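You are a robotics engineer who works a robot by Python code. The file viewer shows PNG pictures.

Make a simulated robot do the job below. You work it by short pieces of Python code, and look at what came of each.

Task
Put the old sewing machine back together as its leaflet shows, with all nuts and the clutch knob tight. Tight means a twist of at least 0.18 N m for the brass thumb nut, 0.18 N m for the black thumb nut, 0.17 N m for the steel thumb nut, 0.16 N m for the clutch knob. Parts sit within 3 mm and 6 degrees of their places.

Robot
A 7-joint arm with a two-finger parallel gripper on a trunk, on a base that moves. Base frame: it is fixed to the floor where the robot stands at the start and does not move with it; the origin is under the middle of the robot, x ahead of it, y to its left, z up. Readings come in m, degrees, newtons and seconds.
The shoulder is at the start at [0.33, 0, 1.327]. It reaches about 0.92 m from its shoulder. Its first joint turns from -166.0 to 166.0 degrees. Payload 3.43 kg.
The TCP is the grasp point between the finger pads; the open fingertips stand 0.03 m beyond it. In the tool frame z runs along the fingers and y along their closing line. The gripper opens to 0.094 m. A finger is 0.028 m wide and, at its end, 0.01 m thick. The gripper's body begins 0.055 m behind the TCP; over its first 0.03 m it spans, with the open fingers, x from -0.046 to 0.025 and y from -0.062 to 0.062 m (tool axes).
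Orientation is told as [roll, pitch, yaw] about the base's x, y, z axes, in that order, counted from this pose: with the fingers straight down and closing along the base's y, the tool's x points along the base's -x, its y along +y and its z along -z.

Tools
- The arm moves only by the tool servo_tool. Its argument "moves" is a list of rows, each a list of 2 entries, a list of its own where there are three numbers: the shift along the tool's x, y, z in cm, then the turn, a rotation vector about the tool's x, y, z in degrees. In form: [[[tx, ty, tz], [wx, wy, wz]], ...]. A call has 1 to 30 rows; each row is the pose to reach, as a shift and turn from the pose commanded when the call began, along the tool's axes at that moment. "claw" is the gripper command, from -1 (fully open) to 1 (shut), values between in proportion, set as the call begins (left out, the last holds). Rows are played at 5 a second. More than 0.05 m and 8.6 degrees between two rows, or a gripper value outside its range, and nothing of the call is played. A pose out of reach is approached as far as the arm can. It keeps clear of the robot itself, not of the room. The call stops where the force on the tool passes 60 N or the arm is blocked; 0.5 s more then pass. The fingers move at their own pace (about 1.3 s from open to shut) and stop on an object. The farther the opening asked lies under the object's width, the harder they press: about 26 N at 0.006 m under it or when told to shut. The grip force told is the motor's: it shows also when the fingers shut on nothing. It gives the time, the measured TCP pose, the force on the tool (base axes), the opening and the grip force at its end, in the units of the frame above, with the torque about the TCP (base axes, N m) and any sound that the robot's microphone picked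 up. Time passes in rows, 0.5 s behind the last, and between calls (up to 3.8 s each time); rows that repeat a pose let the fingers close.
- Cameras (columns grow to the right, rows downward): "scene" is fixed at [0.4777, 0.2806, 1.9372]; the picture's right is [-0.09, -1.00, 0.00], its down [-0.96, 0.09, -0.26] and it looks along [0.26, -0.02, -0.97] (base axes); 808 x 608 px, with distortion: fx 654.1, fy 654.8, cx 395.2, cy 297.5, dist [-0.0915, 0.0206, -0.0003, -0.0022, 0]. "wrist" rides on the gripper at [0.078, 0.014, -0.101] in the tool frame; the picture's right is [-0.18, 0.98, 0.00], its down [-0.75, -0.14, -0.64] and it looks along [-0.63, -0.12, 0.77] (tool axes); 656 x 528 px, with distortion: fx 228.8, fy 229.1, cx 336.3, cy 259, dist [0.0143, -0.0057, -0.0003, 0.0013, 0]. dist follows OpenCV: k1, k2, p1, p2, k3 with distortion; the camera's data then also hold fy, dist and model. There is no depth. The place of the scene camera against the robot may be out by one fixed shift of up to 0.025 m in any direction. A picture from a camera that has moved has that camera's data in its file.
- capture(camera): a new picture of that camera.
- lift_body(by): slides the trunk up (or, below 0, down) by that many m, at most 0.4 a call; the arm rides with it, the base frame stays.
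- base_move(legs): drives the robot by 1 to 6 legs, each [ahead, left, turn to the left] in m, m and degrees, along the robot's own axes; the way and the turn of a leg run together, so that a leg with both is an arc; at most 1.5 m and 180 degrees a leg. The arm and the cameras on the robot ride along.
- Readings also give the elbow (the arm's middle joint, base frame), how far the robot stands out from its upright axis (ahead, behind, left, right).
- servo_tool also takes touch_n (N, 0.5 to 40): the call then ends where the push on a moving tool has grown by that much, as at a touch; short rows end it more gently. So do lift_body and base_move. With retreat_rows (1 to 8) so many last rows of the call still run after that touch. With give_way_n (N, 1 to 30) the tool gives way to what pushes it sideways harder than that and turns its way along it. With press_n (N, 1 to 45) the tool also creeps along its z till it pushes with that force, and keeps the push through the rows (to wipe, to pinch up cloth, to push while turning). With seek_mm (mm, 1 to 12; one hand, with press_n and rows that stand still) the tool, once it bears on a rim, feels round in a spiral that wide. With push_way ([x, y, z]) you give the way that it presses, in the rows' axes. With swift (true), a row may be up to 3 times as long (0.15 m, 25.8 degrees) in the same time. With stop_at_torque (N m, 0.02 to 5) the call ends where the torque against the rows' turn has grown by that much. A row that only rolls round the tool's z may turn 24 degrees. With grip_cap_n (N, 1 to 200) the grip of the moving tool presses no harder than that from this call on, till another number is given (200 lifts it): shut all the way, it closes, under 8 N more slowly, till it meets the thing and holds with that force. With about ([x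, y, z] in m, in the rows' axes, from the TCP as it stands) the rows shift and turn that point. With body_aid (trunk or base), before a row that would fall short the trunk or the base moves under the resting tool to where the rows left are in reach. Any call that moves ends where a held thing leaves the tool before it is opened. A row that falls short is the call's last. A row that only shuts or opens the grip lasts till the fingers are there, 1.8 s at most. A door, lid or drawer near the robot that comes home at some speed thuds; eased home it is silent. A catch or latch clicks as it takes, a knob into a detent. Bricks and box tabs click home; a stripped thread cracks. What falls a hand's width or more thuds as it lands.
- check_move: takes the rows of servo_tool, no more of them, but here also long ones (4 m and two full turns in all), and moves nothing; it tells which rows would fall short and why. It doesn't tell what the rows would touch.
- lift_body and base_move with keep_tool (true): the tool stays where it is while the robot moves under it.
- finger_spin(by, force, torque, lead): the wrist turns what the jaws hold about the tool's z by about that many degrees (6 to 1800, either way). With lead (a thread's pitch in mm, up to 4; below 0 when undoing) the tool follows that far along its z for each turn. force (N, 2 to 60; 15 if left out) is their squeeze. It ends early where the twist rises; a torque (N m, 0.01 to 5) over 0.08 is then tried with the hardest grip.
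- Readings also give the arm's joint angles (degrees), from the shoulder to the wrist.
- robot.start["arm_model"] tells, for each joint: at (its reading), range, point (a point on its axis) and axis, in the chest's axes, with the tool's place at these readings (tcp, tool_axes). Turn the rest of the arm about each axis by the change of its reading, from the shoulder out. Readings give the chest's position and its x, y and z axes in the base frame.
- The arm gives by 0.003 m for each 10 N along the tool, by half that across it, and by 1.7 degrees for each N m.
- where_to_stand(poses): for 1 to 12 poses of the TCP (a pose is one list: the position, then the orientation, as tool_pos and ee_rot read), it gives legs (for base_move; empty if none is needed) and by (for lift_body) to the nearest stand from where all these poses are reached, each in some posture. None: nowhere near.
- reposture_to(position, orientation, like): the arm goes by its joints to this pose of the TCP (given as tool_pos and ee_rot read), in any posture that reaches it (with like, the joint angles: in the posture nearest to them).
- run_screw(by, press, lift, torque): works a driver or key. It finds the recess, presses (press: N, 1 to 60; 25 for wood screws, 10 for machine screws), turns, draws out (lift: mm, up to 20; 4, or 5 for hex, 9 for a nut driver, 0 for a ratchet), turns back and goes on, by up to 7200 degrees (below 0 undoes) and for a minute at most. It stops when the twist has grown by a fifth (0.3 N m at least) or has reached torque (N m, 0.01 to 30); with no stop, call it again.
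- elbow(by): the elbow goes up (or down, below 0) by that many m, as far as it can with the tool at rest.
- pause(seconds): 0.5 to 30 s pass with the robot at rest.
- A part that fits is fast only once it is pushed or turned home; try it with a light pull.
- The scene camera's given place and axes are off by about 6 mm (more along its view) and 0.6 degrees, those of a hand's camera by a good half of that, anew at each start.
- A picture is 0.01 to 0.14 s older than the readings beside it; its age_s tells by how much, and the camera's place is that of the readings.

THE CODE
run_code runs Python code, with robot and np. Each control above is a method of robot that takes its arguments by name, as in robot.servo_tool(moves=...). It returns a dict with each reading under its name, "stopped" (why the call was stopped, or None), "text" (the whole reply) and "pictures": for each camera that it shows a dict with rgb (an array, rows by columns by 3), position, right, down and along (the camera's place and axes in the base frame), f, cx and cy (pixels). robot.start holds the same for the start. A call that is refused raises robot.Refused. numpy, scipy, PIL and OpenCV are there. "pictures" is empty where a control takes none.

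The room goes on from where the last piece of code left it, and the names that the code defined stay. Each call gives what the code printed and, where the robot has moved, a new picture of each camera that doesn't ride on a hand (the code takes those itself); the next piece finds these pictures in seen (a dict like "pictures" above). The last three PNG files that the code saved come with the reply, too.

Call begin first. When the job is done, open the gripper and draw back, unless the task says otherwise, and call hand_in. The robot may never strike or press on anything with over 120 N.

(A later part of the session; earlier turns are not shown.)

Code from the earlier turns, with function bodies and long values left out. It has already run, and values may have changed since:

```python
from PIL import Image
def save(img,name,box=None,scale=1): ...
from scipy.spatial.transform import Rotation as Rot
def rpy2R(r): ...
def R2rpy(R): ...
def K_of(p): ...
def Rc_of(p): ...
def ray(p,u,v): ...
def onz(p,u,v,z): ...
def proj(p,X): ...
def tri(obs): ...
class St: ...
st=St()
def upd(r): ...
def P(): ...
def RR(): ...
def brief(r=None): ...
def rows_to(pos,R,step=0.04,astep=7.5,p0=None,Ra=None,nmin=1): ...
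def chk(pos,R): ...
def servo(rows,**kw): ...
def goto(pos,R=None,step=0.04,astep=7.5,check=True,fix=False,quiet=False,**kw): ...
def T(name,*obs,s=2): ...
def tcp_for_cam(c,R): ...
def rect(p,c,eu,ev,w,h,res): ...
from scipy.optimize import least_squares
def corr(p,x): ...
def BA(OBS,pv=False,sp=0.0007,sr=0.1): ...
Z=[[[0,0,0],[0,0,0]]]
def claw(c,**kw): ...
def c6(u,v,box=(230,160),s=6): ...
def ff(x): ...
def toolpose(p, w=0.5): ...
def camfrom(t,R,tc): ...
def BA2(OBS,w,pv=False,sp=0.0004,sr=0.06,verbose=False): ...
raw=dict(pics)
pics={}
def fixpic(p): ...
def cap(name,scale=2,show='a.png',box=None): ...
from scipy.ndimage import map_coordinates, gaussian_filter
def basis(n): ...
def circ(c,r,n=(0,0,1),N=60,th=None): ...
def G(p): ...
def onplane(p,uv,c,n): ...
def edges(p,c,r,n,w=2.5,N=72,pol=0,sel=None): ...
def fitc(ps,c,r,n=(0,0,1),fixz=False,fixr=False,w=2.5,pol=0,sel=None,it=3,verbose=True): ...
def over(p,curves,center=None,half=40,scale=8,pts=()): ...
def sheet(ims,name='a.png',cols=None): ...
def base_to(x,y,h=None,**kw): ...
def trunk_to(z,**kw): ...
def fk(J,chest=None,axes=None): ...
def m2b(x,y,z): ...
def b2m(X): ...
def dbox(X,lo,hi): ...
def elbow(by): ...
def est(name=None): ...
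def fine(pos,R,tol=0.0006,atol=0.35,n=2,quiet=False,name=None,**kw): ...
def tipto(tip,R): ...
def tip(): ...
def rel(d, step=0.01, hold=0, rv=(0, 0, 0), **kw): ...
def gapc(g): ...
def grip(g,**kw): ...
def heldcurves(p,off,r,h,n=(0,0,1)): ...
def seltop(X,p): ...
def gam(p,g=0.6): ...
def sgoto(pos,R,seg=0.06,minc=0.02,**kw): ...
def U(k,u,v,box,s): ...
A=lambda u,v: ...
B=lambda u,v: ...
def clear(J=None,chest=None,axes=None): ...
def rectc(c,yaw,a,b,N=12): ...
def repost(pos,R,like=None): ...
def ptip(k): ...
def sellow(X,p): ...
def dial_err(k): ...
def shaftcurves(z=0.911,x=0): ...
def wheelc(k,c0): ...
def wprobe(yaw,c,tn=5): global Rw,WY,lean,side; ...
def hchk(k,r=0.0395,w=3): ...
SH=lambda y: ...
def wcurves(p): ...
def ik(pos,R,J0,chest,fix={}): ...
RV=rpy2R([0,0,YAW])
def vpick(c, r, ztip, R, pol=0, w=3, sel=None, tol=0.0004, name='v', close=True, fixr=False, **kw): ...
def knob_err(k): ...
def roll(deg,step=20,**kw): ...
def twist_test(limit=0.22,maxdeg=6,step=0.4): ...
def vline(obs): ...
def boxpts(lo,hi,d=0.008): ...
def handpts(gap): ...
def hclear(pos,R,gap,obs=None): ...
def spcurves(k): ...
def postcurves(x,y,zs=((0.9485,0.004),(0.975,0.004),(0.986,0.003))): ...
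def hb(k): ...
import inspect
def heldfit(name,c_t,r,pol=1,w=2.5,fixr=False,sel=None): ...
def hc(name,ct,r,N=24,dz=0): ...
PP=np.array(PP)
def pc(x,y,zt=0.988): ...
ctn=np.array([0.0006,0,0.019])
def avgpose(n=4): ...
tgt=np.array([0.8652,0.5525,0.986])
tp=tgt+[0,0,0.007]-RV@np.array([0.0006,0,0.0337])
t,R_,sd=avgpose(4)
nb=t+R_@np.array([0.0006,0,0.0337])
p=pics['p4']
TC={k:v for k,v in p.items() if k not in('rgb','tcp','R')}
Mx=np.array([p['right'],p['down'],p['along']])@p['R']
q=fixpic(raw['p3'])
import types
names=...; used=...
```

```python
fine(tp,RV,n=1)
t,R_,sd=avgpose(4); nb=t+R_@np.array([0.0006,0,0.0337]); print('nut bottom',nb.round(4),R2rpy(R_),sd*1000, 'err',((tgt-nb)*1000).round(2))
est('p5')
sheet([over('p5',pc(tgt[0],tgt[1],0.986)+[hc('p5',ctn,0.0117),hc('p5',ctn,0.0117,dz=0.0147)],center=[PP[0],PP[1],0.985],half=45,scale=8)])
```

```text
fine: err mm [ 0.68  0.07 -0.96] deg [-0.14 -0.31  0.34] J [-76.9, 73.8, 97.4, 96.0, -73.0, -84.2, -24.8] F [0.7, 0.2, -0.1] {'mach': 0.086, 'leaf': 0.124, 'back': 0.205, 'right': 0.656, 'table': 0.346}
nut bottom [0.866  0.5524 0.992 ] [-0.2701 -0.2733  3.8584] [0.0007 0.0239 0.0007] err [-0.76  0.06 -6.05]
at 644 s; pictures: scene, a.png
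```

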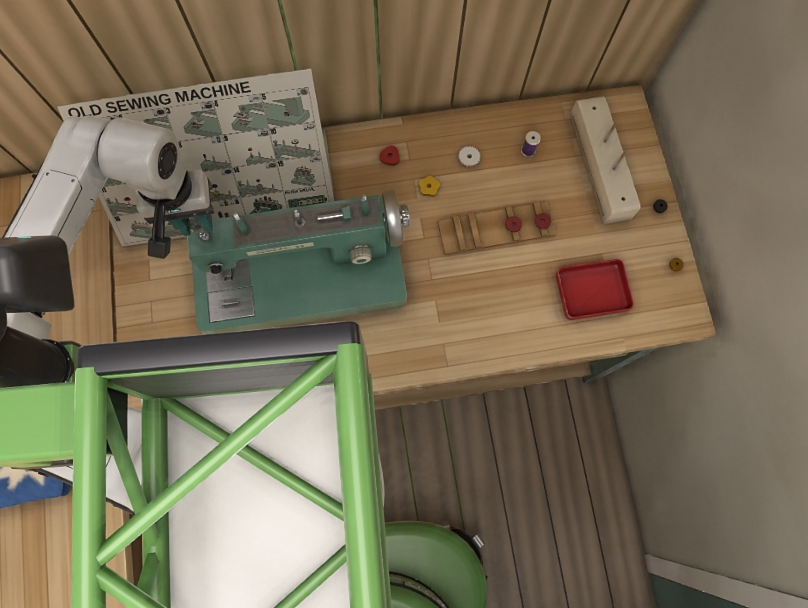

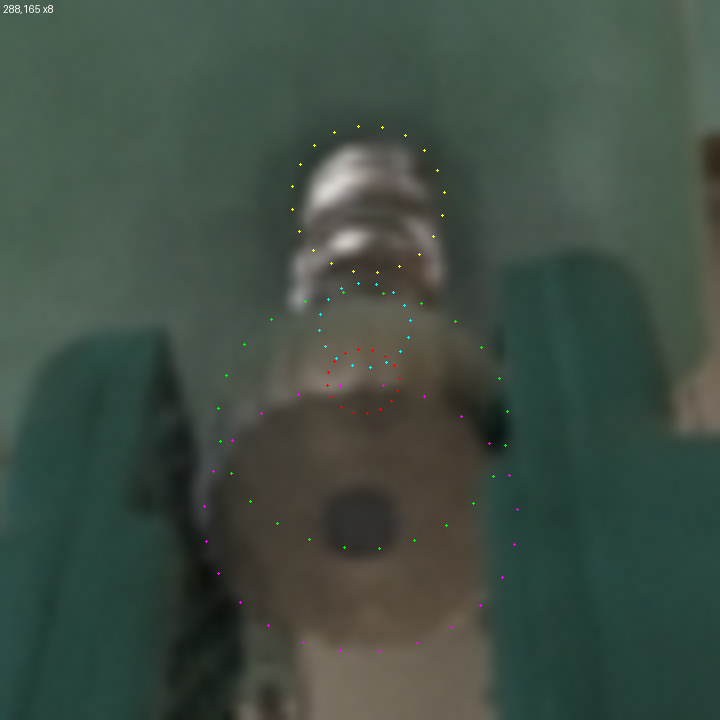

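```python
rel([-0.0005,0,-0.003],step=0.001,touch_n=3)
r=rel([0,0,-0.012],step=0.001,touch_n=3)
est('p6'); p=pics['p6']; print('nut bottom',(p['tcp']+p['R']@np.array([0.0006,0,0.0337])).round(4))
heldfit('p6',[0.0022,0,0.01664],0.0031)
sheet([over('p6',pc(tgt[0],tgt[1],0.986)+[hc('p6',ctn,0.0117),hc('p6',ctn,0.0117,dz=0.0147)],center=[PP[0],PP[1],0.985],half=45,scale=8)])
```

```text
t=645.3 pos=[0.8638, 0.5516, 1.0224] rot=[-0.3, -0.3, 3.8] F=[0.4, 0.2, -0.5] M=[-0.02, -0.01, -0.03] gap=0.0239 grip=25.8 J=[-77.1, 73.5, 97.7, 96.2, -72.7, -84.1, -24.9] elb=[0.5664, 0.6944, 1.2714] | joints allow a turn about the tool's z of: [150.0, -160.0]
t=647.0 pos=[0.8633, 0.5529, 1.0198] rot=[-0.2, -0.3, 3.8] F=[0.1, 0.2, -0.8] M=[0.03, 0.0, 0.0] gap=0.0239 grip=26.0 J=[-77.0, 73.2, 97.8, 95.7, -72.4, -83.9, -24.6] elb=[0.5687, 0.698, 1.2682] STOP:stopped in row 6: the force on the tool changed by as much as was asked; the commanded pose now lies on the row's line, as far along as the tool got | joints allow a turn about the tool's z of: [160.0, -160.0] | stopped in row 6: the force on the tool changed by as much as was asked; the commanded pose now lies on the row's line, as far along as the tool got
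nut bottom [0.864  0.5525 0.9862]
p6 held c (tool mm) [ 1.36  0.19 16.64] dia 4.79
at 647 s; pictures: scene, a.png
```

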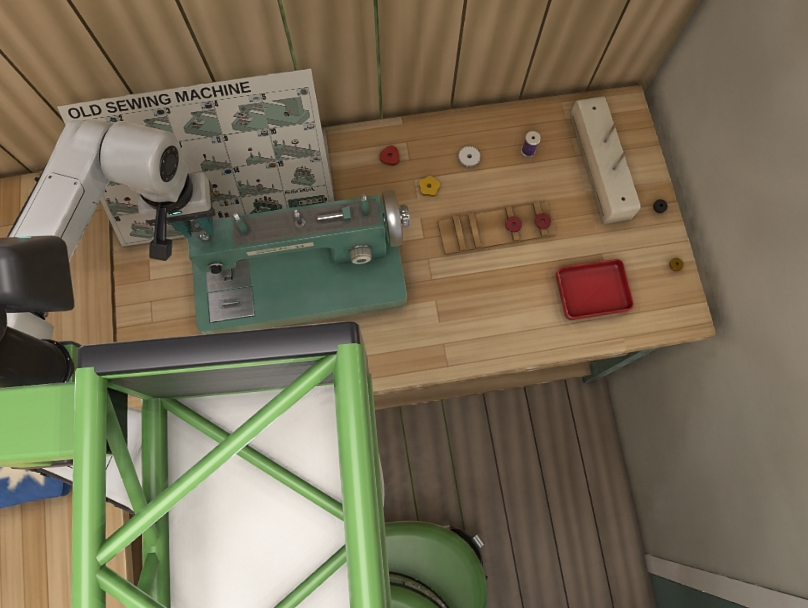

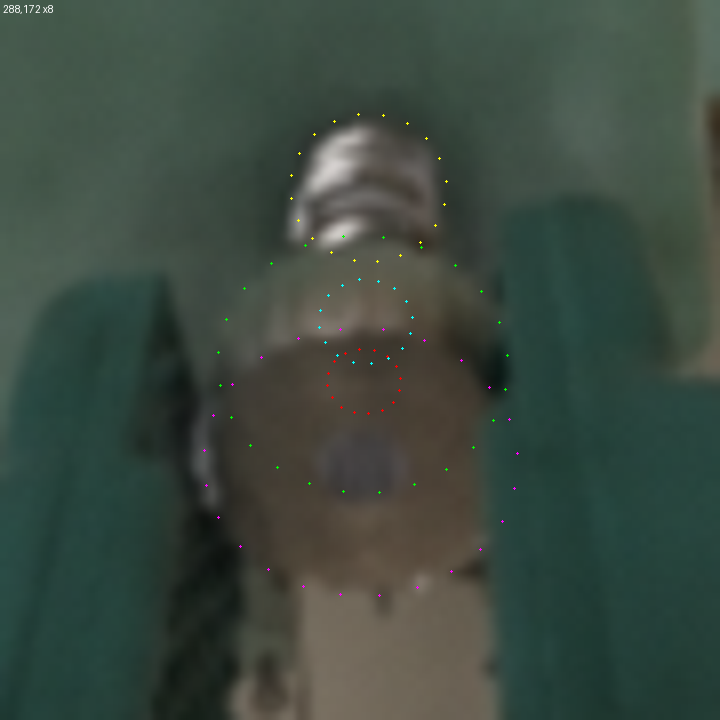

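```python
def nbot(dz=0.0337,c=(0.0006,0)):
    t,R_=est('tmp'); x=t+R_@np.array([c[0],c[1],dz]); print('bottom',x.round(4)); return x
rel([0.001,0,0.002],step=0.001)
nbot()
r=rel([0,0,-0.010],step=0.001,touch_n=3)
nbot()
```

```text
t=647.8 pos=[0.8657, 0.5521, 1.0208] rot=[0.0, -0.1, 4.0] F=[-2.4, 2.0, -2.0] M=[0.05, 0.08, -0.01] gap=0.0239 grip=26.1 J=[-76.8, 73.3, 97.7, 95.6, -72.5, -84.2, -24.7] elb=[0.5683, 0.6992, 1.2694] | joints allow a turn about the tool's z of: [160.0, -160.0]
bottom [0.865  0.5522 0.9872]
t=649.0 pos=[0.8659, 0.5525, 1.021] rot=[0.0, 0.0, 4.0] F=[-0.8, 0.7, -0.7] M=[0.01, 0.02, 0.01] gap=0.0239 grip=26.4 J=[-76.8, 73.3, 97.6, 95.4, -72.6, -84.3, -24.6] elb=[0.5683, 0.6992, 1.2694] STOP:stopped in row 4: the force on the tool changed by as much as was asked; the commanded pose now lies on the row's line, as far along as the tool got | joints allow a turn about the tool's z of: [160.0, -160.0] | stopped in row 4: the force on the tool changed by as much as was asked; the commanded pose now lies on the row's line, as far along as the tool got
bottom [0.8651 0.5526 0.9874]
at 649 s; pictures: scene
```

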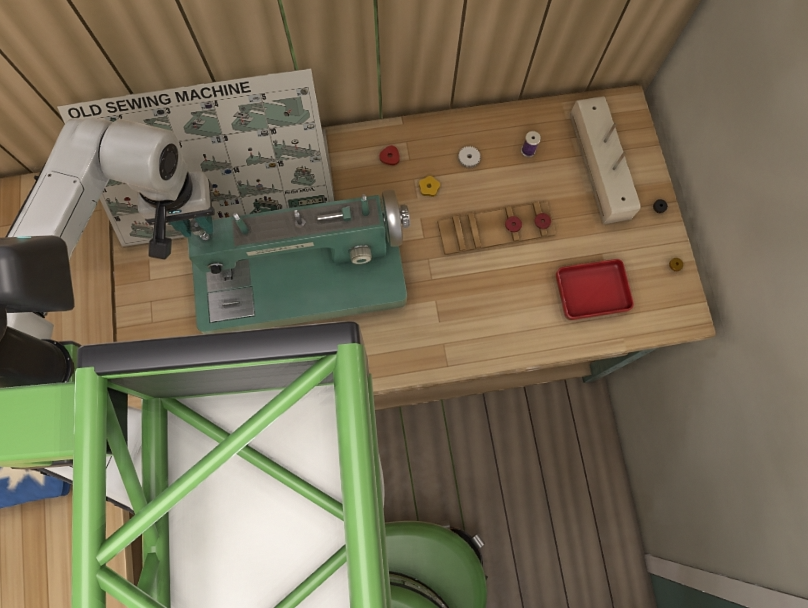

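```python
r=servo(Z*5,press_n=5); brief(r); nbot()
r=roll(120,step=10,press_n=5,stop_at_torque=0.25,about=[0.0004,0,0]); nbot()
```

```text
t=650.3 pos=[0.8656, 0.5533, 1.0159] rot=[0.1, 0.4, 3.8] F=[-3.3, 0.8, 1.1] M=[0.05, 0.11, 0.0] gap=0.0239 grip=26.0 J=[-76.6, 72.9, 97.9, 95.0, -72.3, -84.2, -24.4] elb=[0.5727, 0.694, 1.2713] | mean force: [-3.64, 1.22, 0.7] | joints allow a turn about the tool's z of: [160.0, -170.0]
bottom [0.8651 0.5534 0.9829]
t=653.1 pos=[0.8647, 0.5522, 1.0159] rot=[-0.1, -0.1, -116.0] F=[-5.5, -0.7, 4.1] M=[0.06, 0.18, 0.02] gap=0.0239 grip=25.7 J=[-75.3, 78.8, 103.9, 95.0, -77.5, -77.5, 93.6] elb=[0.5788, 0.6995, 1.3051] | joints allow a turn about the tool's z of: [70.0, -290.0]
bottom [0.8654 0.5528 0.9825]
at 653 s; pictures: scene
```

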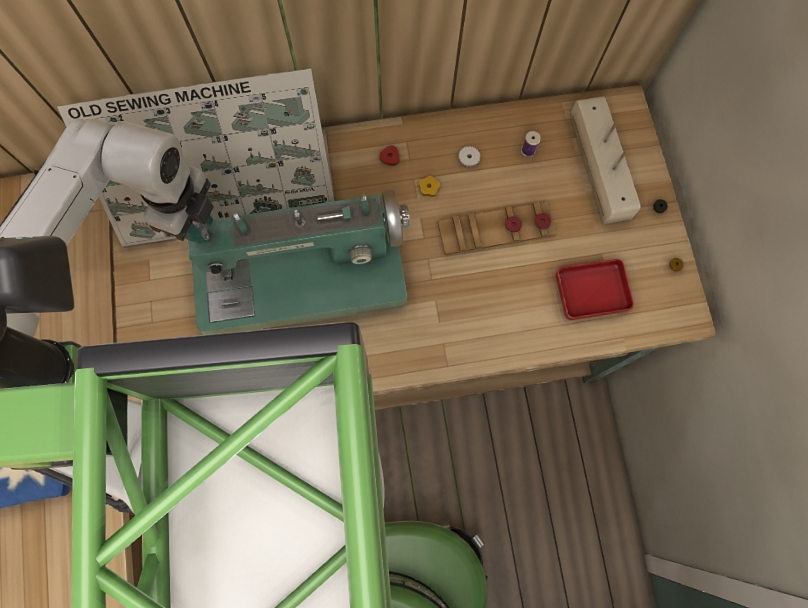

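```python
rel([-0.0007,0,0],hold=2)
r=roll(55,step=10,press_n=5,stop_at_torque=0.25,about=[0.0004,0,0]); nbot()
r=rel([0,0,0.004],step=0.001,hold=2,touch_n=8); nbot()
r=servo(Z*3); brief(r)
```

```text
t=653.8 pos=[0.8647, 0.5522, 1.0159] rot=[0.0, -0.1, -116.1] F=[-3.0, 1.1, 3.8] M=[0.07, 0.22, 0.03] gap=0.0239 grip=26.0 J=[-75.4, 78.8, 103.9, 95.1, -77.4, -77.4, 93.6] elb=[0.5788, 0.6995, 1.3051] | mean force: [-2.89, 0.81, 3.63] | joints allow a turn about the tool's z of: [70.0, -290.0]
t=655.5 pos=[0.863, 0.5532, 1.016] rot=[0.0, -0.1, -171.0] F=[-3.2, 0.5, 2.5] M=[0.02, 0.13, 0.04] gap=0.0239 grip=25.8 J=[-74.9, 80.8, 106.0, 95.1, -79.1, -75.1, 148.1] elb=[0.5845, 0.7038, 1.3131] | joints allow a turn about the tool's z of: [20.0, -340.0]
bottom [0.8647 0.5542 0.9819]
t=656.9 pos=[0.863, 0.5532, 1.016] rot=[0.0, 0.0, -171.1] F=[-3.1, 0.2, -7.1] M=[0.03, 0.11, 0.0] gap=0.0239 grip=25.5 J=[-75.0, 80.8, 105.9, 95.2, -79.1, -75.1, 148.1] elb=[0.5814, 0.7036, 1.3105] | mean force: [-2.66, -0.29, -6.49] | joints allow a turn about the tool's z of: [20.0, -340.0]
bottom [0.8647 0.5542 0.982 ]
t=657.6 pos=[0.863, 0.5532, 1.016] rot=[0.0, 0.0, -171.1] F=[-3.4, 0.6, -6.7] M=[0.02, 0.09, 0.01] gap=0.0239 grip=25.8 J=[-75.0, 80.8, 106.0, 95.2, -79.0, -75.1, 148.1] elb=[0.5814, 0.7036, 1.3105] | mean force: [-2.78, 0.18, -6.41] | joints allow a turn about the tool's z of: [20.0, -340.0]
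at 658 s; pictures: scene
```

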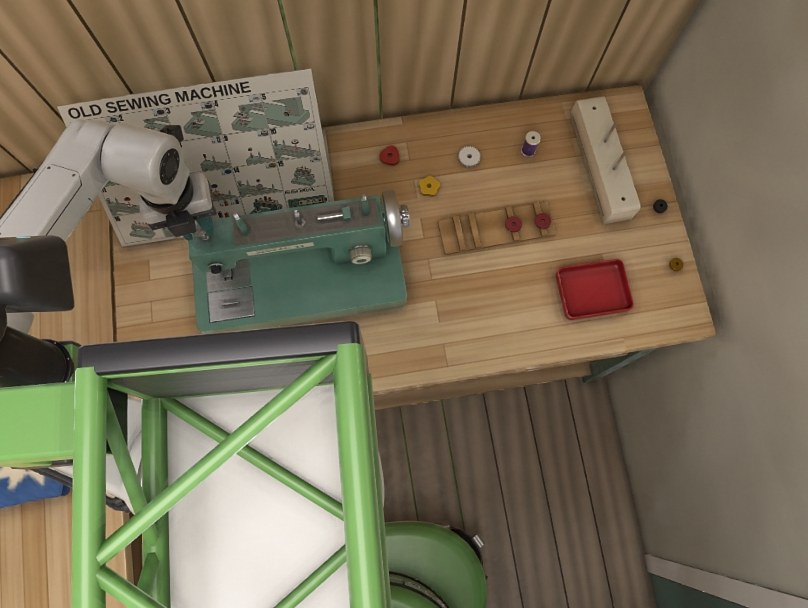

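```python
rel([-0.0003,0,-0.0022],hold=2)
grip(0.036)
roll(-175,step=20)
est('p7'); print(pics['p7']['tcp'].round(4),R2rpy(pics['p7']['R']))
heldfit('p7',ctn,0.0031)
sheet([over('p7',[hc('p7',[0,0,0.019],0.003),hc('p7',[0,0,0.019],0.0117),hc('p7',[0,0,0.019],0.0117,dz=0.0147)],half=45,scale=8)])
```

```text
t=658.3 pos=[0.863, 0.5532, 1.016] rot=[0.0, 0.0, -171.1] F=[-3.1, 0.6, -1.7] M=[0.03, 0.12, 0.01] gap=0.0239 grip=25.5 J=[-75.0, 80.8, 105.9, 95.2, -79.0, -75.1, 148.2] elb=[0.5839, 0.7028, 1.3121] | mean force: [-3.88, -0.05, -1.63] | joints allow a turn about the tool's z of: [20.0, -340.0]
t=659.7 pos=[0.8631, 0.5514, 1.0172] rot=[0.0, 0.0, -171.1] F=[0.4, -0.3, 0.9] M=[-0.01, 0.0, -0.01] gap=0.0359 grip=0.0 J=[-74.9, 80.8, 105.9, 95.2, -79.0, -75.2, 148.1] elb=[0.5839, 0.7028, 1.3121] | mean force: [-1.15, 0.13, 0.07] | joints allow a turn about the tool's z of: [20.0, -340.0]
t=662.1 pos=[0.8631, 0.5507, 1.0168] rot=[0.1, -0.2, 4.0] F=[0.2, 0.9, 0.6] M=[-0.01, 0.02, 0.0] gap=0.0359 grip=0.0 J=[-78.0, 67.3, 92.7, 96.2, -66.9, -89.7, -22.8] elb=[0.5615, 0.6853, 1.2344] | joints allow a turn about the tool's z of: [200.0, -170.0]
[0.8643 0.5508 1.0161] [ 0.0823 -0.2667  3.9614]
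p7 held c (tool mm) [-0.13  1.82 19.  ] dia 6.18
at 662 s; pictures: scene, a.png
```

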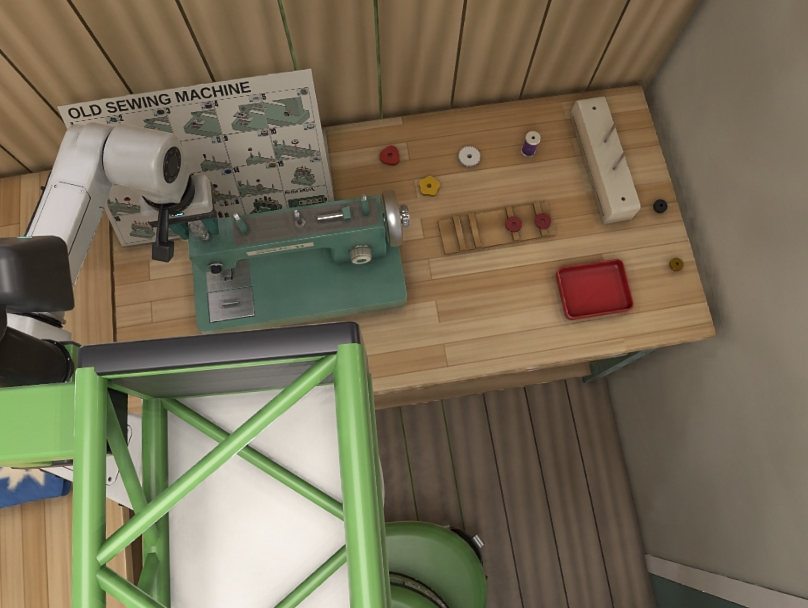

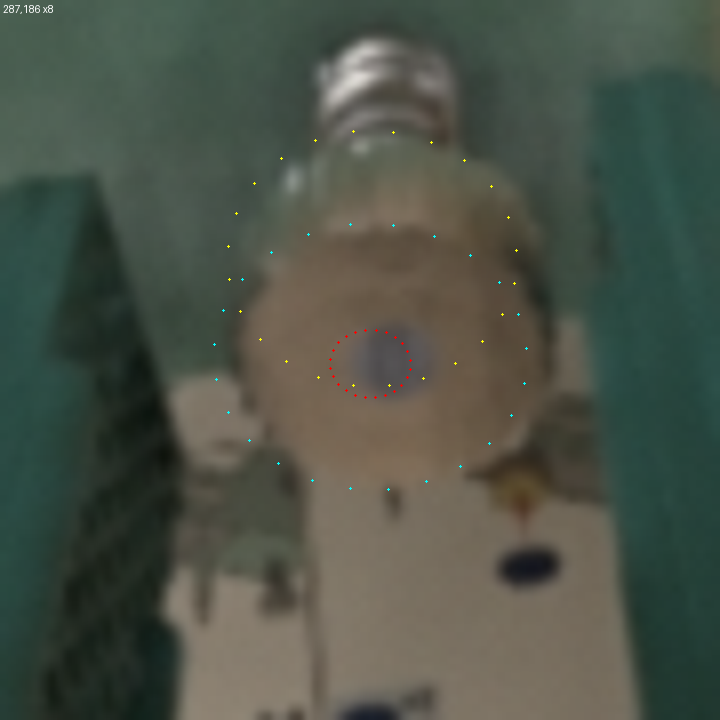

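```python
rel([0.0002,0.0015,0],hold=2)
est('p8'); heldfit('p8',[0,0,0.019],0.0031)
r=upd(robot.finger_spin(by=1800,force=15,torque=0.25,lead=1.0)); brief(r); print(r['text'])
est('p9'); print(pics['p9']['tcp'].round(4),R2rpy(pics['p9']['R']))
heldfit('p9',[0,0,0.019],0.0031)
sheet([over('p9',[hc('p9',[0,0,0.019],0.003),hc('p9',[0,0,0.019],0.0117),hc('p9',[0,0,0.019],0.0117,dz=0.0147)],half=45,scale=8)])
```

```text
t=662.8 pos=[0.8651, 0.5529, 1.0148] rot=[0.1, -0.3, 3.8] F=[0.4, -0.5, -0.7] M=[0.01, 0.01, 0.01] gap=0.0359 grip=0.0 J=[-78.0, 67.3, 92.7, 95.9, -66.9, -89.6, -22.3] elb=[0.5615, 0.6853, 1.2344] | mean force: [0.24, 0.0, 0.03] | joints allow a turn about the tool's z of: [190.0, -170.0]
p8 held c (tool mm) [ 0.03  0.07 19.  ] dia 6.13
t=726.5 pos=[0.8632, 0.5524, 1.0132] rot=[0.0, -0.6, -167.0] F=[1.0, -0.4, -0.2] M=[0.01, 0.03, -0.02] gap=0.0376 grip=0.0 J=[-78.2, 60.5, 86.2, 95.9, -61.2, -96.7, 152.0] elb=[0.5614, 0.6662, 1.2017] | mean force: [-0.11, 0.94, -0.55] | fingers rolled: 1070.0 | strokes: 7
time_s: 726.5
tool_pos: [0.8632, 0.5524, 1.0132]
ee_rot: [0.0, -0.6, -167.0]
contact_force: [1.0, -0.4, -0.2]
mean force: [-0.11, 0.94, -0.55]
moment: [0.01, 0.03, -0.02]
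finger_gap: 0.0376
grip_force: 0.0
joint angles: [-78.2, 60.5, 86.2, 95.9, -61.2, -96.7, 152.0]
elbow: [0.5614, 0.6662, 1.2017]
trunk travel left (down, up): [-0.576, 0.034]
robot x, y, heading: [0.1235, 0.3594, -0.0]
stands out: [0.846, 0.45, 0.387, 0.308]
chest position: [0.4525, 0.3588, 1.3807]
chest axes: [[1.0, 0.0003, -0.0002], [-0.0003, 1.0, -0.0001], [0.0002, 0.0001, 1.0]]
fingers rolled: 1070.0
strokes: 7
[0.8645 0.5528 1.0136] [   0.0389   -0.6023 -167.0098]
p9 held c (tool mm) [ 1.34 -0.74 19.  ] dia 6.11
at 727 s; pictures: scene, a.png
```

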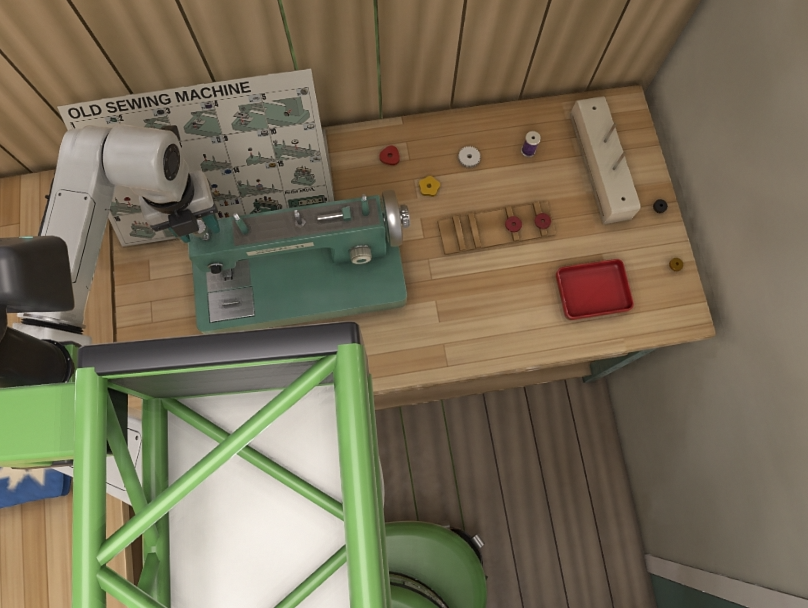

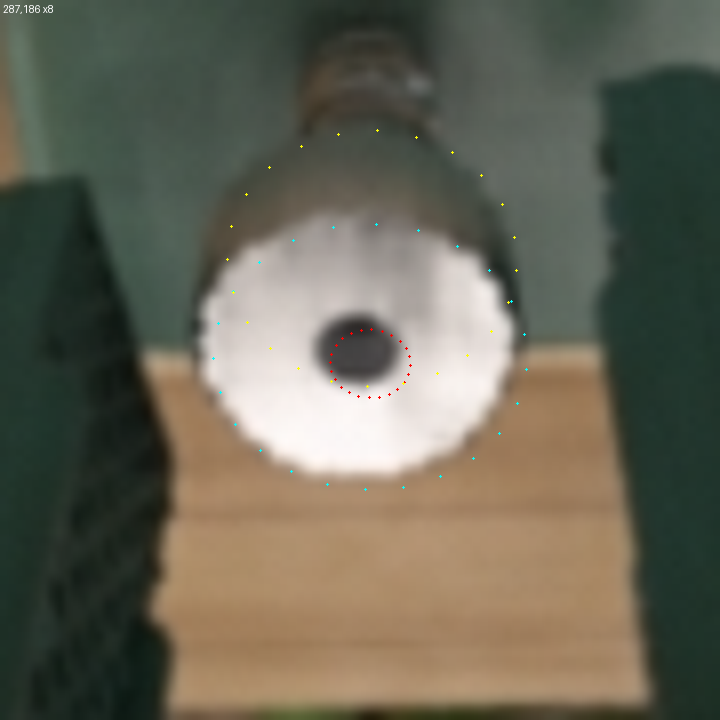

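```python
print(r['stopped'],[k for k in r])
roll(-171,step=20)
est('p8'); c_=heldfit('p8',[0,0,0.019],0.0031); print(pics['p8']['tcp'],R2rpy(pics['p8']['R']),st.r['joint angles'],clear())
```

```text
None ['stopped', 'text', 'time_s', 'tool_pos', 'ee_rot', 'contact_force', 'mean force', 'moment', 'finger_gap', 'grip_force', 'joint angles', 'elbow', 'trunk travel left (down, up)', 'robot x, y, heading', 'stands out', 'chest position', 'chest axes', 'fingers rolled', 'strokes', 'pictures']
t=728.8 pos=[0.8633, 0.5518, 1.0126] rot=[-0.3, 0.4, 4.1] F=[0.5, -0.1, 0.4] M=[0.02, -0.01, 0.02] gap=0.0376 grip=0.1 J=[-78.5, 55.2, 80.9, 96.6, -56.2, -101.5, -16.0] elb=[0.5502, 0.6527, 1.1758] | joints allow a turn about the tool's z of: [200.0, -160.0]
p8 held c (tool mm) [-0.95  0.58 19.  ] dia 6.23
[0.8632 0.5526 1.0132] [-0.3105  0.4066  4.1335] [-78.5, 55.2, 80.9, 96.6, -56.2, -101.5, -16.0] {'mach': 0.073, 'leaf': 0.115, 'back': 0.214, 'right': 0.656, 'table': 0.333}
at 729 s; pictures: scene
```

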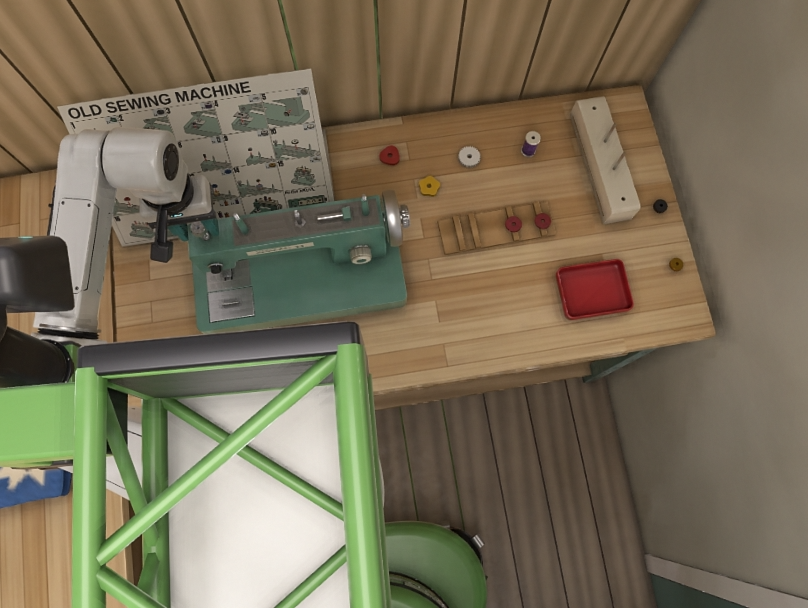

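```python
elbow(0.12)
def centre_on(zt,r=0.0031,n=2,tol=0.0005,R=None,pol=1,name='p8'):
    for i in range(n+1):
        est(name); c_=heldfit(name,[0,0,zt],r,pol=pol)
        if np.linalg.norm(c_[:2])<tol or i==n: break
        rv=[0,0,0] if R is None else list(Rot.from_matrix(pics[name]['R'].T@R).as_rotvec(degrees=True))
        servo([[[c_[0]*80,c_[1]*80,0],rv]]*3)
    print(pics[name]['tcp'].round(4),R2rpy(pics[name]['R']).round(2))
centre_on(0.019,R=RV)
r=upd(robot.finger_spin(by=1800,force=15,torque=0.25,lead=1.0)); brief(r); print(r['text'][-400:])
est('p9'); print(pics['p9']['tcp'].round(4),R2rpy(pics['p9']['R']))
heldfit('p9',[0,0,0.019],0.0031)
sheet([over('p9',[hc('p9',[0,0,0.019],0.003),hc('p9',[0,0,0.019],0.0117),hc('p9',[0,0,0.019],0.0117,dz=0.0147)],half=45,scale=8)])
```

```text
t=730.2 pos=[0.8638, 0.5524, 1.0136] rot=[0.0, 0.4, 3.9] F=[-0.4, 0.0, 0.8] M=[-0.02, -0.03, 0.06] gap=0.0376 grip=0.0 J=[-75.4, 78.0, 103.7, 94.7, -76.9, -77.9, -26.1] elb=[0.5781, 0.6974, 1.2954]
{'mach': 0.075, 'leaf': 0.115, 'back': 0.203, 'right': 0.656, 'table': 0.335}
p8 held c (tool mm) [-0.64  0.83 19.  ] dia 6.3
p8 held c (tool mm) [-0.27 -0.32 19.  ] dia 6.29
[0.8647 0.5542 1.0139] [-0.29 -0.17  3.49]
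t=767.3 pos=[0.8644, 0.554, 1.013] rot=[0.3, 0.4, 84.9] F=[-0.1, -0.7, 0.1] M=[0.01, 0.03, 0.0] gap=0.0369 grip=0.0 J=[-73.5, 38.3, 60.1, 98.9, -36.9, -115.5, -82.9] elb=[0.5532, 0.5856, 1.1028] STOP:the twist at the wrist rose to the torque asked for | mean force: [-0.35, -0.13, 0.13] | fingers rolled: 264.0 | strokes: 4
.9, -115.5, -82.9]
elbow: [0.5532, 0.5856, 1.1028]
trunk travel left (down, up): [-0.579, 0.031]
robot x, y, heading: [0.1235, 0.3593, -0.0]
stands out: [0.792, 0.45, 0.334, 0.308]
chest position: [0.4538, 0.3583, 1.3843]
chest axes: [[1.0, 0.0002, -0.0002], [-0.0002, 1.0, -0.0001], [0.0002, 0.0001, 1.0]]
fingers rolled: 264.0
strokes: 4
stopped: the twist at the wrist rose to the torque asked for
[0.8653 0.5527 1.0123] [ 0.2853  0.4554 84.9106]
p9 held c (tool mm) [ 0.24  0.34 19.  ] dia 6.25
at 767 s; pictures: scene, a.png
```

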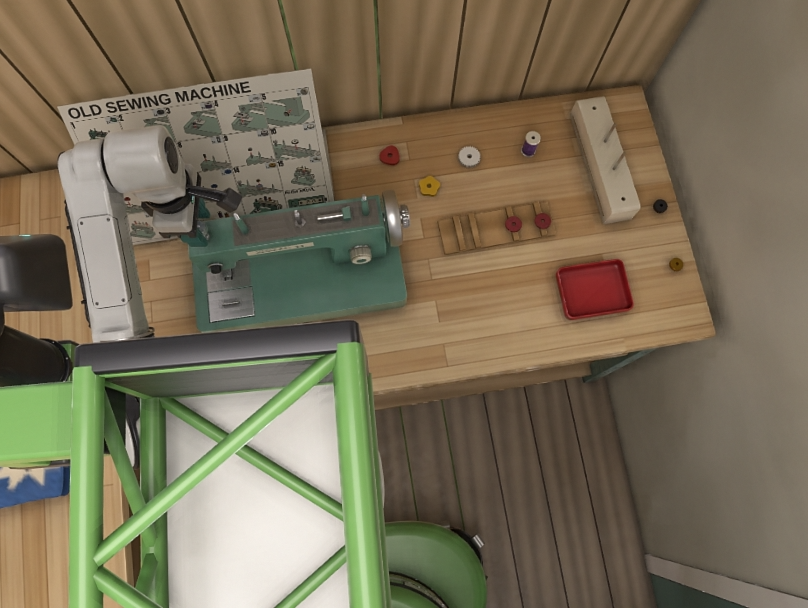

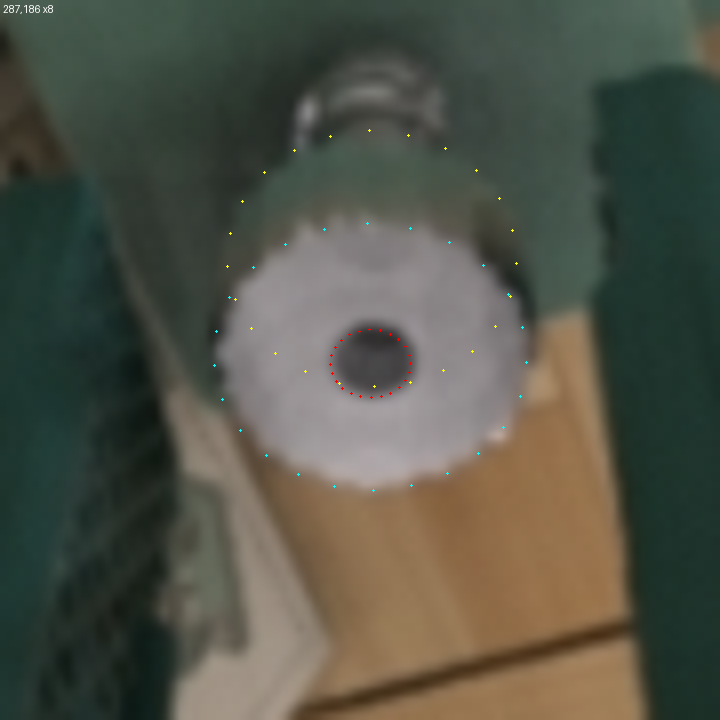

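```python
roll(81,step=20)
elbow(0.15)
centre_on(0.0193,R=RV)
twist_test(limit=0.22)
grip(0.04)
```

```text
t=768.8 pos=[0.8644, 0.5539, 1.0133] rot=[-0.1, 0.3, 3.9] F=[0.6, 0.8, 0.3] M=[-0.01, 0.0, 0.02] gap=0.0369 grip=0.1 J=[-78.2, 61.7, 88.0, 95.4, -62.2, -94.6, -19.5] elb=[0.5573, 0.6738, 1.2082] | joints allow a turn about the tool's z of: [190.0, -170.0]
t=770.1 pos=[0.8645, 0.5539, 1.0135] rot=[-0.2, 0.3, 4.2] F=[0.1, 0.0, -0.2] M=[0.02, -0.02, 0.0] gap=0.0369 grip=0.0 J=[-73.8, 82.5, 108.3, 94.3, -81.0, -72.7, -27.2] elb=[0.59, 0.7027, 1.3229] | out of reach, approached as far as the arm can: row 1
{'mach': 0.073, 'leaf': 0.113, 'back': 0.2, 'right': 0.657, 'table': 0.333}
p8 held c (tool mm) [ 1.1   0.08 19.3 ] dia 6.39
p8 held c (tool mm) [-0.55 -0.21 19.3 ] dia 6.12
p8 held c (tool mm) [ 0.13  0.65 19.3 ] dia 6.39
[0.8647 0.5528 1.0133] [0.34 0.24 3.41]
gap 0.0233 m0 -0.02 F [0.4, 1.5, 0.0]
[(0.4, 0.7, -0.003), (0.8, 0.7, -0.036), (1.2, 1.1, -0.04), (1.6, 1.8, -0.01), (2.0, 2.3, -0.007), (2.4, 2.3, -0.04), (2.8, 2.8, -0.03), (3.2, 3.3, -0.04), (3.6, 3.2, -0.027), (4.0, 4.3, -0.01), (4.4, 4.3, -0.033), (4.8, 4.7, 0.043), (5.2, 5.1, 0.083), (5.6, 5.6, 0.063), (6.0, 6.0, 0.06)]
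t=797.5 pos=[0.8652, 0.5523, 1.0124] rot=[0.1, 0.5, -2.6] F=[0.1, 0.4, -0.1] M=[-0.03, 0.0, -0.01] gap=0.0405 grip=0.0 J=[-73.7, 82.5, 108.4, 94.2, -81.0, -72.8, -20.5] elb=[0.5878, 0.7029, 1.3233] | mean force: [-0.43, 0.34, 0.54] | joints allow a turn about the tool's z of: [20.0, -170.0]
at 798 s; pictures: scene
```

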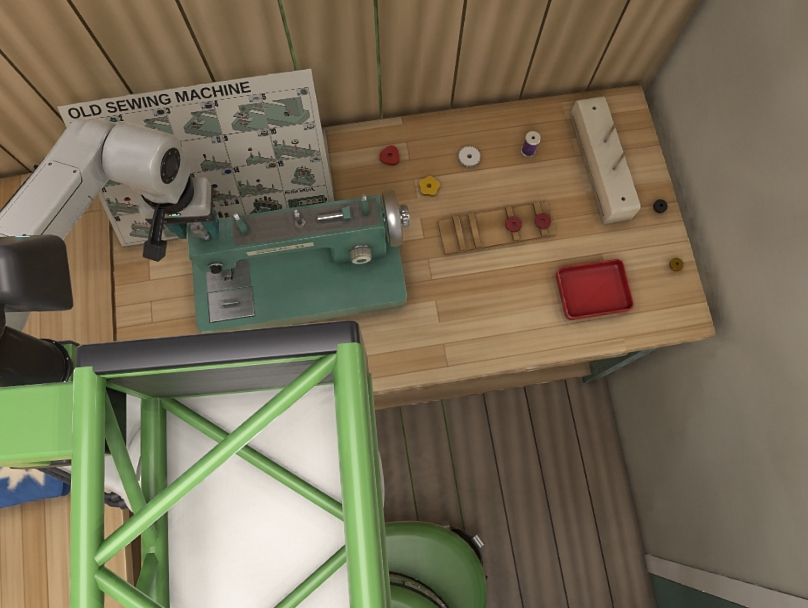

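```python
def twist2(limit=0.22,maxdeg=30,step=1.0,close=True):
    if close: r=servo(Z*3,claw=1)
    else: r=servo(Z*2)
    R1=RR(); print('gap',r['finger_gap'],'m0',round(np.array(r['moment'])@R1[:,2],3),'F',r['contact_force'],'grip',r['grip_force'])
    tot=0; log=[]
    while tot<maxdeg:
        r=servo([[[0,0,0],[0,0,step]]]*2); tot+=step
        ms=[np.array(r['moment'])@RR()[:,2]]+[np.array(upd(robot.pause(seconds=0.5))['moment'])@RR()[:,2] for _ in range(1)]
        a=Rot.from_matrix(R1.T@RR()).as_rotvec(degrees=True)[2]; log.append((round(tot,1),round(float(a),1),round(float(-np.mean(ms)),3),round(r['finger_gap']*1000,1)))
        for k in r:
            if k in('heard','sound','sounds'): print(r[k])
        if -np.mean(ms)>limit: break
    print(log); return log
twist2(0.22,30,1.0)
```

```text
gap 0.0224 m0 0.03 F [0.9, -1.3, 0.4] grip 25.7
[(1.0, 0.9, 0.075, 22.4), (2.0, 1.6, 0.13, 22.4), (3.0, 2.9, 0.165, 22.4), (4.0, 3.8, 0.125, 22.4), (5.0, 4.9, 0.18, 22.4), (6.0, 5.7, 0.135, 22.4), (7.0, 6.9, 0.18, 22.4), (8.0, 7.7, 0.16, 22.4), (9.0, 8.9, 0.19, 22.4), (10.0, 9.6, 0.16, 22.4), (11.0, 11.0, 0.22, 22.4)]
at 810 s; pictures: scene
```

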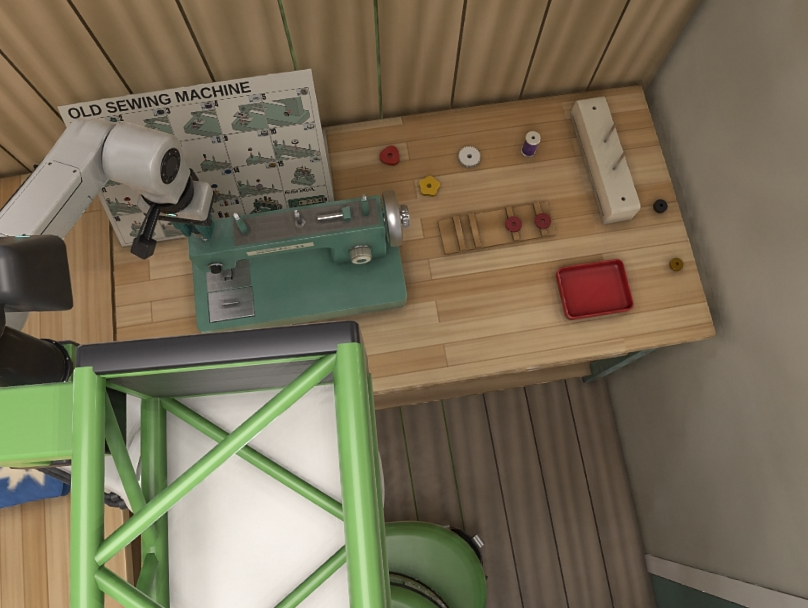

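```python
twist2(0.27,16,1.0,close=False)
ms=[np.array(upd(robot.pause(seconds=0.5))['moment'])@RR()[:,2] for _ in range(6)]; print(-np.mean(ms),np.std(ms),st.r['contact_force'],st.r['moment'])
```

```text
gap 0.0224 m0 -0.08 F [-1.3, -0.3, 0.3] grip 26.0
[(1.0, 0.7, 0.165, 22.4), (2.0, 1.6, 0.165, 22.4), (3.0, 2.8, 0.19, 22.4), (4.0, 3.5, 0.15, 22.4), (5.0, 4.7, 0.18, 22.4), (6.0, 5.7, 0.195, 22.4), (7.0, 6.5, 0.18, 22.4), (8.0, 7.6, 0.205, 22.4), (9.0, 8.7, 0.225, 22.4), (10.0, 9.6, 0.175, 22.4), (11.0, 10.7, 0.125, 22.4), (12.0, 11.5, 0.17, 22.4), (13.0, 12.6, 0.19, 22.4), (14.0, 13.4, 0.175, 22.4), (15.0, 14.6, 0.2, 22.4), (16.0, 15.6, 0.2, 22.4)]
0.08161766492287313 0.013469817528406022 [2.8, -1.6, -0.4] [0.0, -0.01, 0.07]
at 830 s; pictures: scene
```

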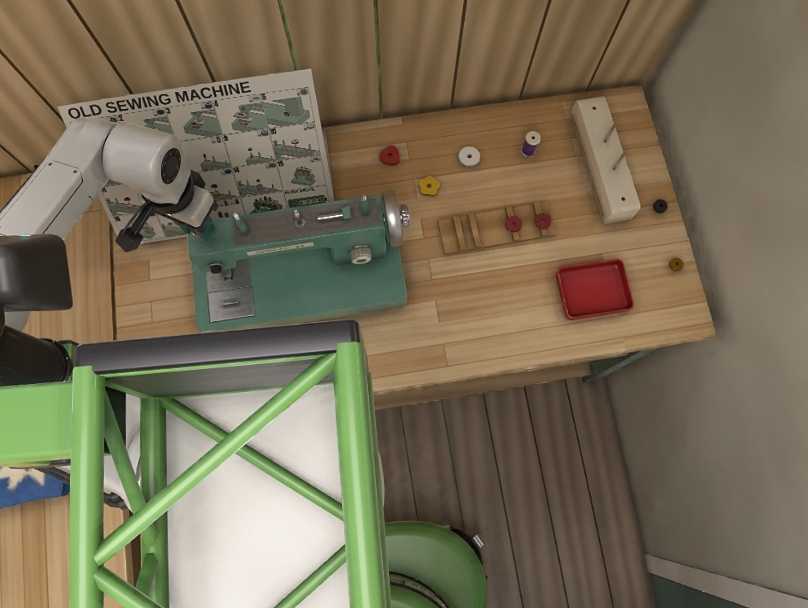

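```python
grip(0.04)
yaw=R2rpy(RR())[2]; roll(yaw-84.9,step=20)
est('q1')
def knurl(name,zt,r,plot=True,dr=0.0012):
    p=pics[name]; ct_=heldfit(name,[0,0,zt],0.0031); c=p['tcp']+p['R']@ct_
    th=np.linspace(0,2*np.pi,360,endpoint=False); g=p['rgb'].astype(float)
    rs=np.linspace(r-0.004,r+0.004,41)
    X=np.array([c+np.outer(np.cos(th),[1,0,0])*q+np.outer(np.sin(th),[0,1,0])*q for q in rs])
    uv=proj(p,X.reshape(-1,3))
    pol_=np.stack([map_coordinates(g[...,k],[uv[:,1],uv[:,0]],order=3) for k in range(3)],-1).reshape(len(rs),360,3)
    band=pol_[np.abs(rs-r)<dr].mean(0).mean(-1); F=np.fft.rfft(band)
    top=np.argsort(-np.abs(F[12:60]))[:4]+12
    print(name,[(int(k),round(abs(F[k])/180,2),round(float(np.degrees(-np.angle(F[k]))/k%(360/k)),2)) for k in top])
    return Image.fromarray(np.clip(pol_,0,255).astype(np.uint8)).resize((1440,164),Image.BICUBIC),F
i1,F1=knurl('p9',0.0193,0.0118); i2,F2=knurl('q1',0.0193,0.0118)
sheet([i1,i2],'b.png',cols=1)
sheet([over(k,[hc(k,[0,0,0.019],0.003,N=4)],half=32,scale=10) for k in ['p9','q1']])
```

```text
t=831.4 pos=[0.8633, 0.5523, 1.0136] rot=[0.0, 0.4, -29.4] F=[-0.1, 0.8, 0.5] M=[0.02, 0.01, 0.01] gap=0.0405 grip=0.2 J=[-73.9, 82.3, 108.1, 94.7, -80.3, -73.0, 6.0] elb=[0.5882, 0.7013, 1.3216] | mean force: [0.16, -0.06, -0.63] | joints allow a turn about the tool's z of: [20.0, -200.0]
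t=833.0 pos=[0.8654, 0.5526, 1.0136] rot=[0.4, 0.1, 84.8] F=[0.3, -0.1, 0.5] M=[-0.02, 0.01, 0.0] gap=0.0405 grip=0.1 J=[-75.9, 75.8, 101.3, 94.7, -74.8, -80.5, -106.3] elb=[0.5756, 0.6991, 1.2856] | joints allow a turn about the tool's z of: [130.0, -80.0]
p9 held c (tool mm) [ 0.05  0.3  19.3 ] dia 6.27
p9 [(24, 3.91, 10.47), (12, 3.3, 10.21), (14, 2.53, 3.02), (17, 2.14, 3.36)]
q1 held c (tool mm) [ 0.22  0.53 19.3 ] dia 6.2
q1 [(24, 3.37, 2.05), (14, 2.36, 6.97), (13, 2.01, 6.31), (12, 1.81, 17.83)]
at 833 s; pictures: scene, b.png, a.png
```

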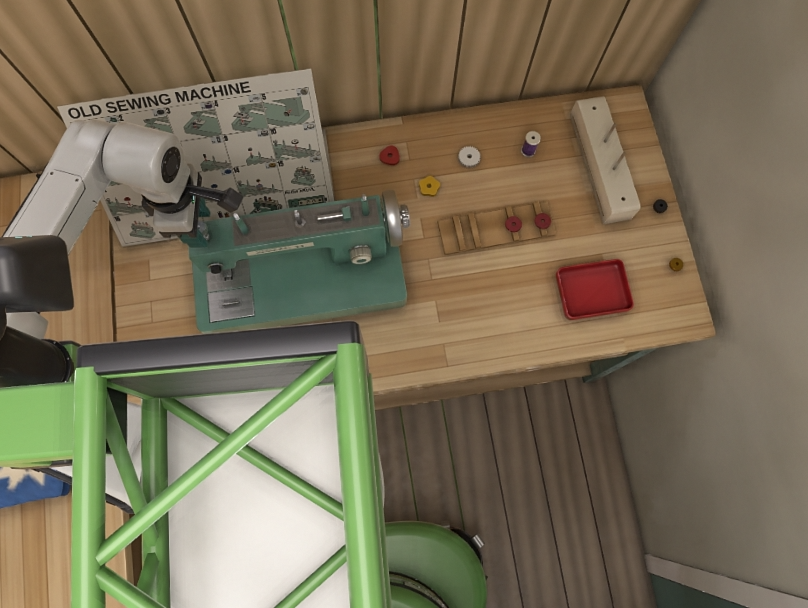

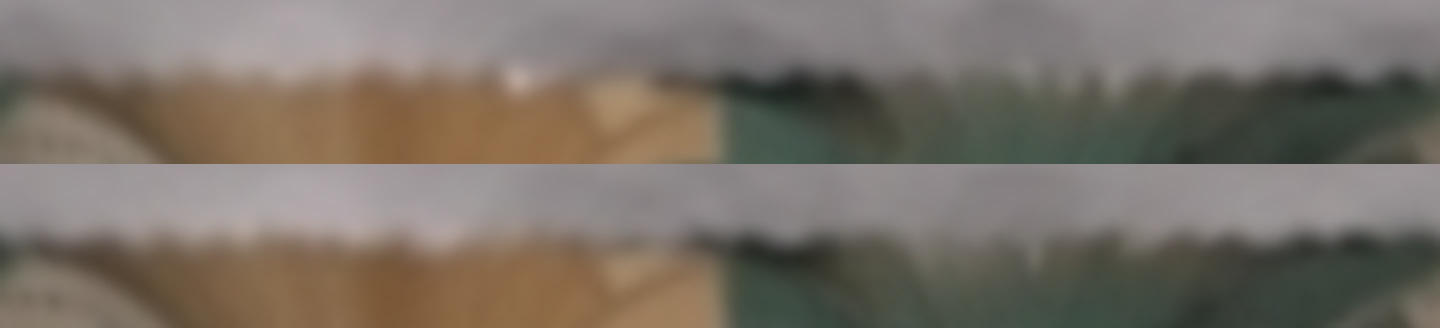

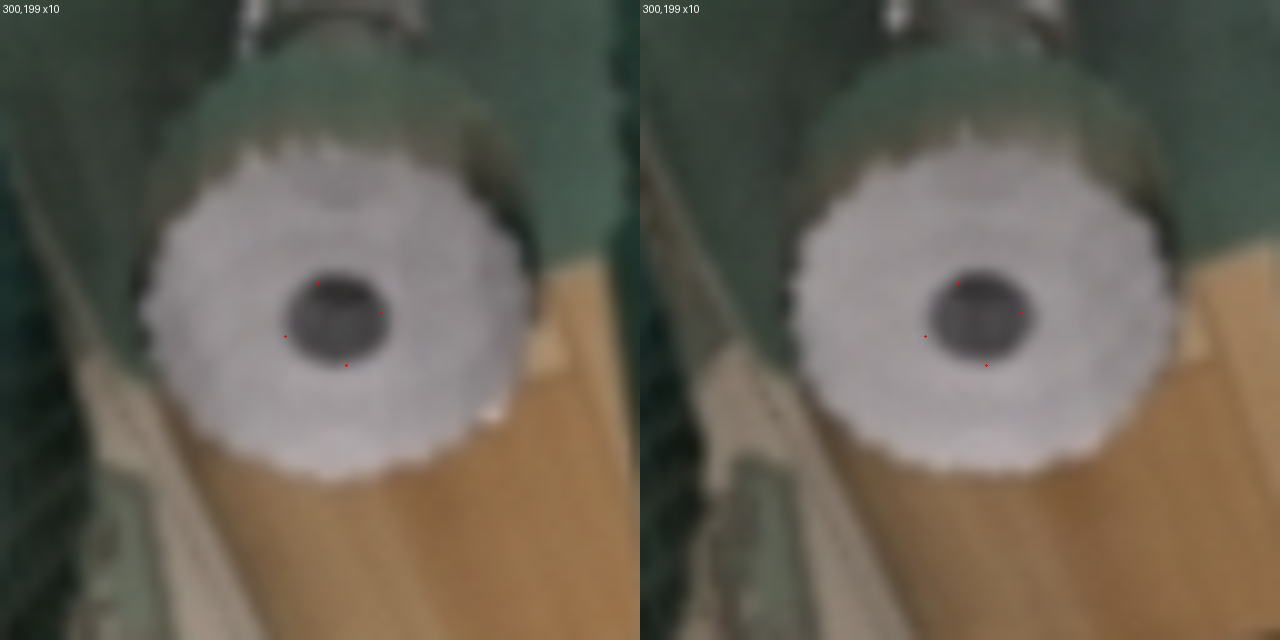

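```python
def stroke(deg=15,step=0.5,tq=0.28,name='q2',zt=0.0193,r_n=0.0118):
    r=servo(Z*3,claw=1); R1=RR(); g0=r['finger_gap']; m0=np.array(r['moment'])@R1[:,2]
    n=int(round(deg/step)); r=servo([[[0,0,0],[0,0,step*i]] for i in range(1,n+1)],stop_at_torque=tq)
    a=Rot.from_matrix(R1.T@RR()).as_rotvec(degrees=True)[2]
    print('gap',g0,'->',r['finger_gap'],'m0',round(m0,3),'turned',round(a,1),'M',round(-np.array(r['moment'])@R1[:,2],3),'F',r['contact_force'],'stop',r['stopped'],{k:r[k] for k in r if 'hear' in k or 'sound' in k})
    servo(Z,claw=gapc(g0+0.014)); servo([[[0,0,0],[0,0,-a/2]],[[0,0,0],[0,0,-a]]]); est(name); return knurl(name,zt,r_n)
i3,_=stroke(); i4,_=stroke(name='q3')
sheet([i1,i2,i3,i4],'b.png',cols=1)
```

```text
gap 0.0238 -> 0.0236 m0 -0.01 turned 14.6 M 0.06 F [-0.6, 1.6, -0.9] stop None {}
q2 held c (tool mm) [ 0.58  0.21 19.3 ] dia 6.2
q2 [(24, 3.02, 14.69), (13, 2.84, 5.15), (17, 2.1, 10.95), (22, 1.96, 15.8)]
gap 0.0241 -> 0.0241 m0 -0.04 turned 14.8 M 0.12 F [2.3, -1.0, -0.2] stop None {}
q3 held c (tool mm) [-0.38 -0.46 19.3 ] dia 6.2
q3 [(24, 3.94, 7.68), (14, 3.68, 17.38), (13, 2.66, 7.43), (15, 1.99, 19.86)]
at 858 s; pictures: scene, b.png
```

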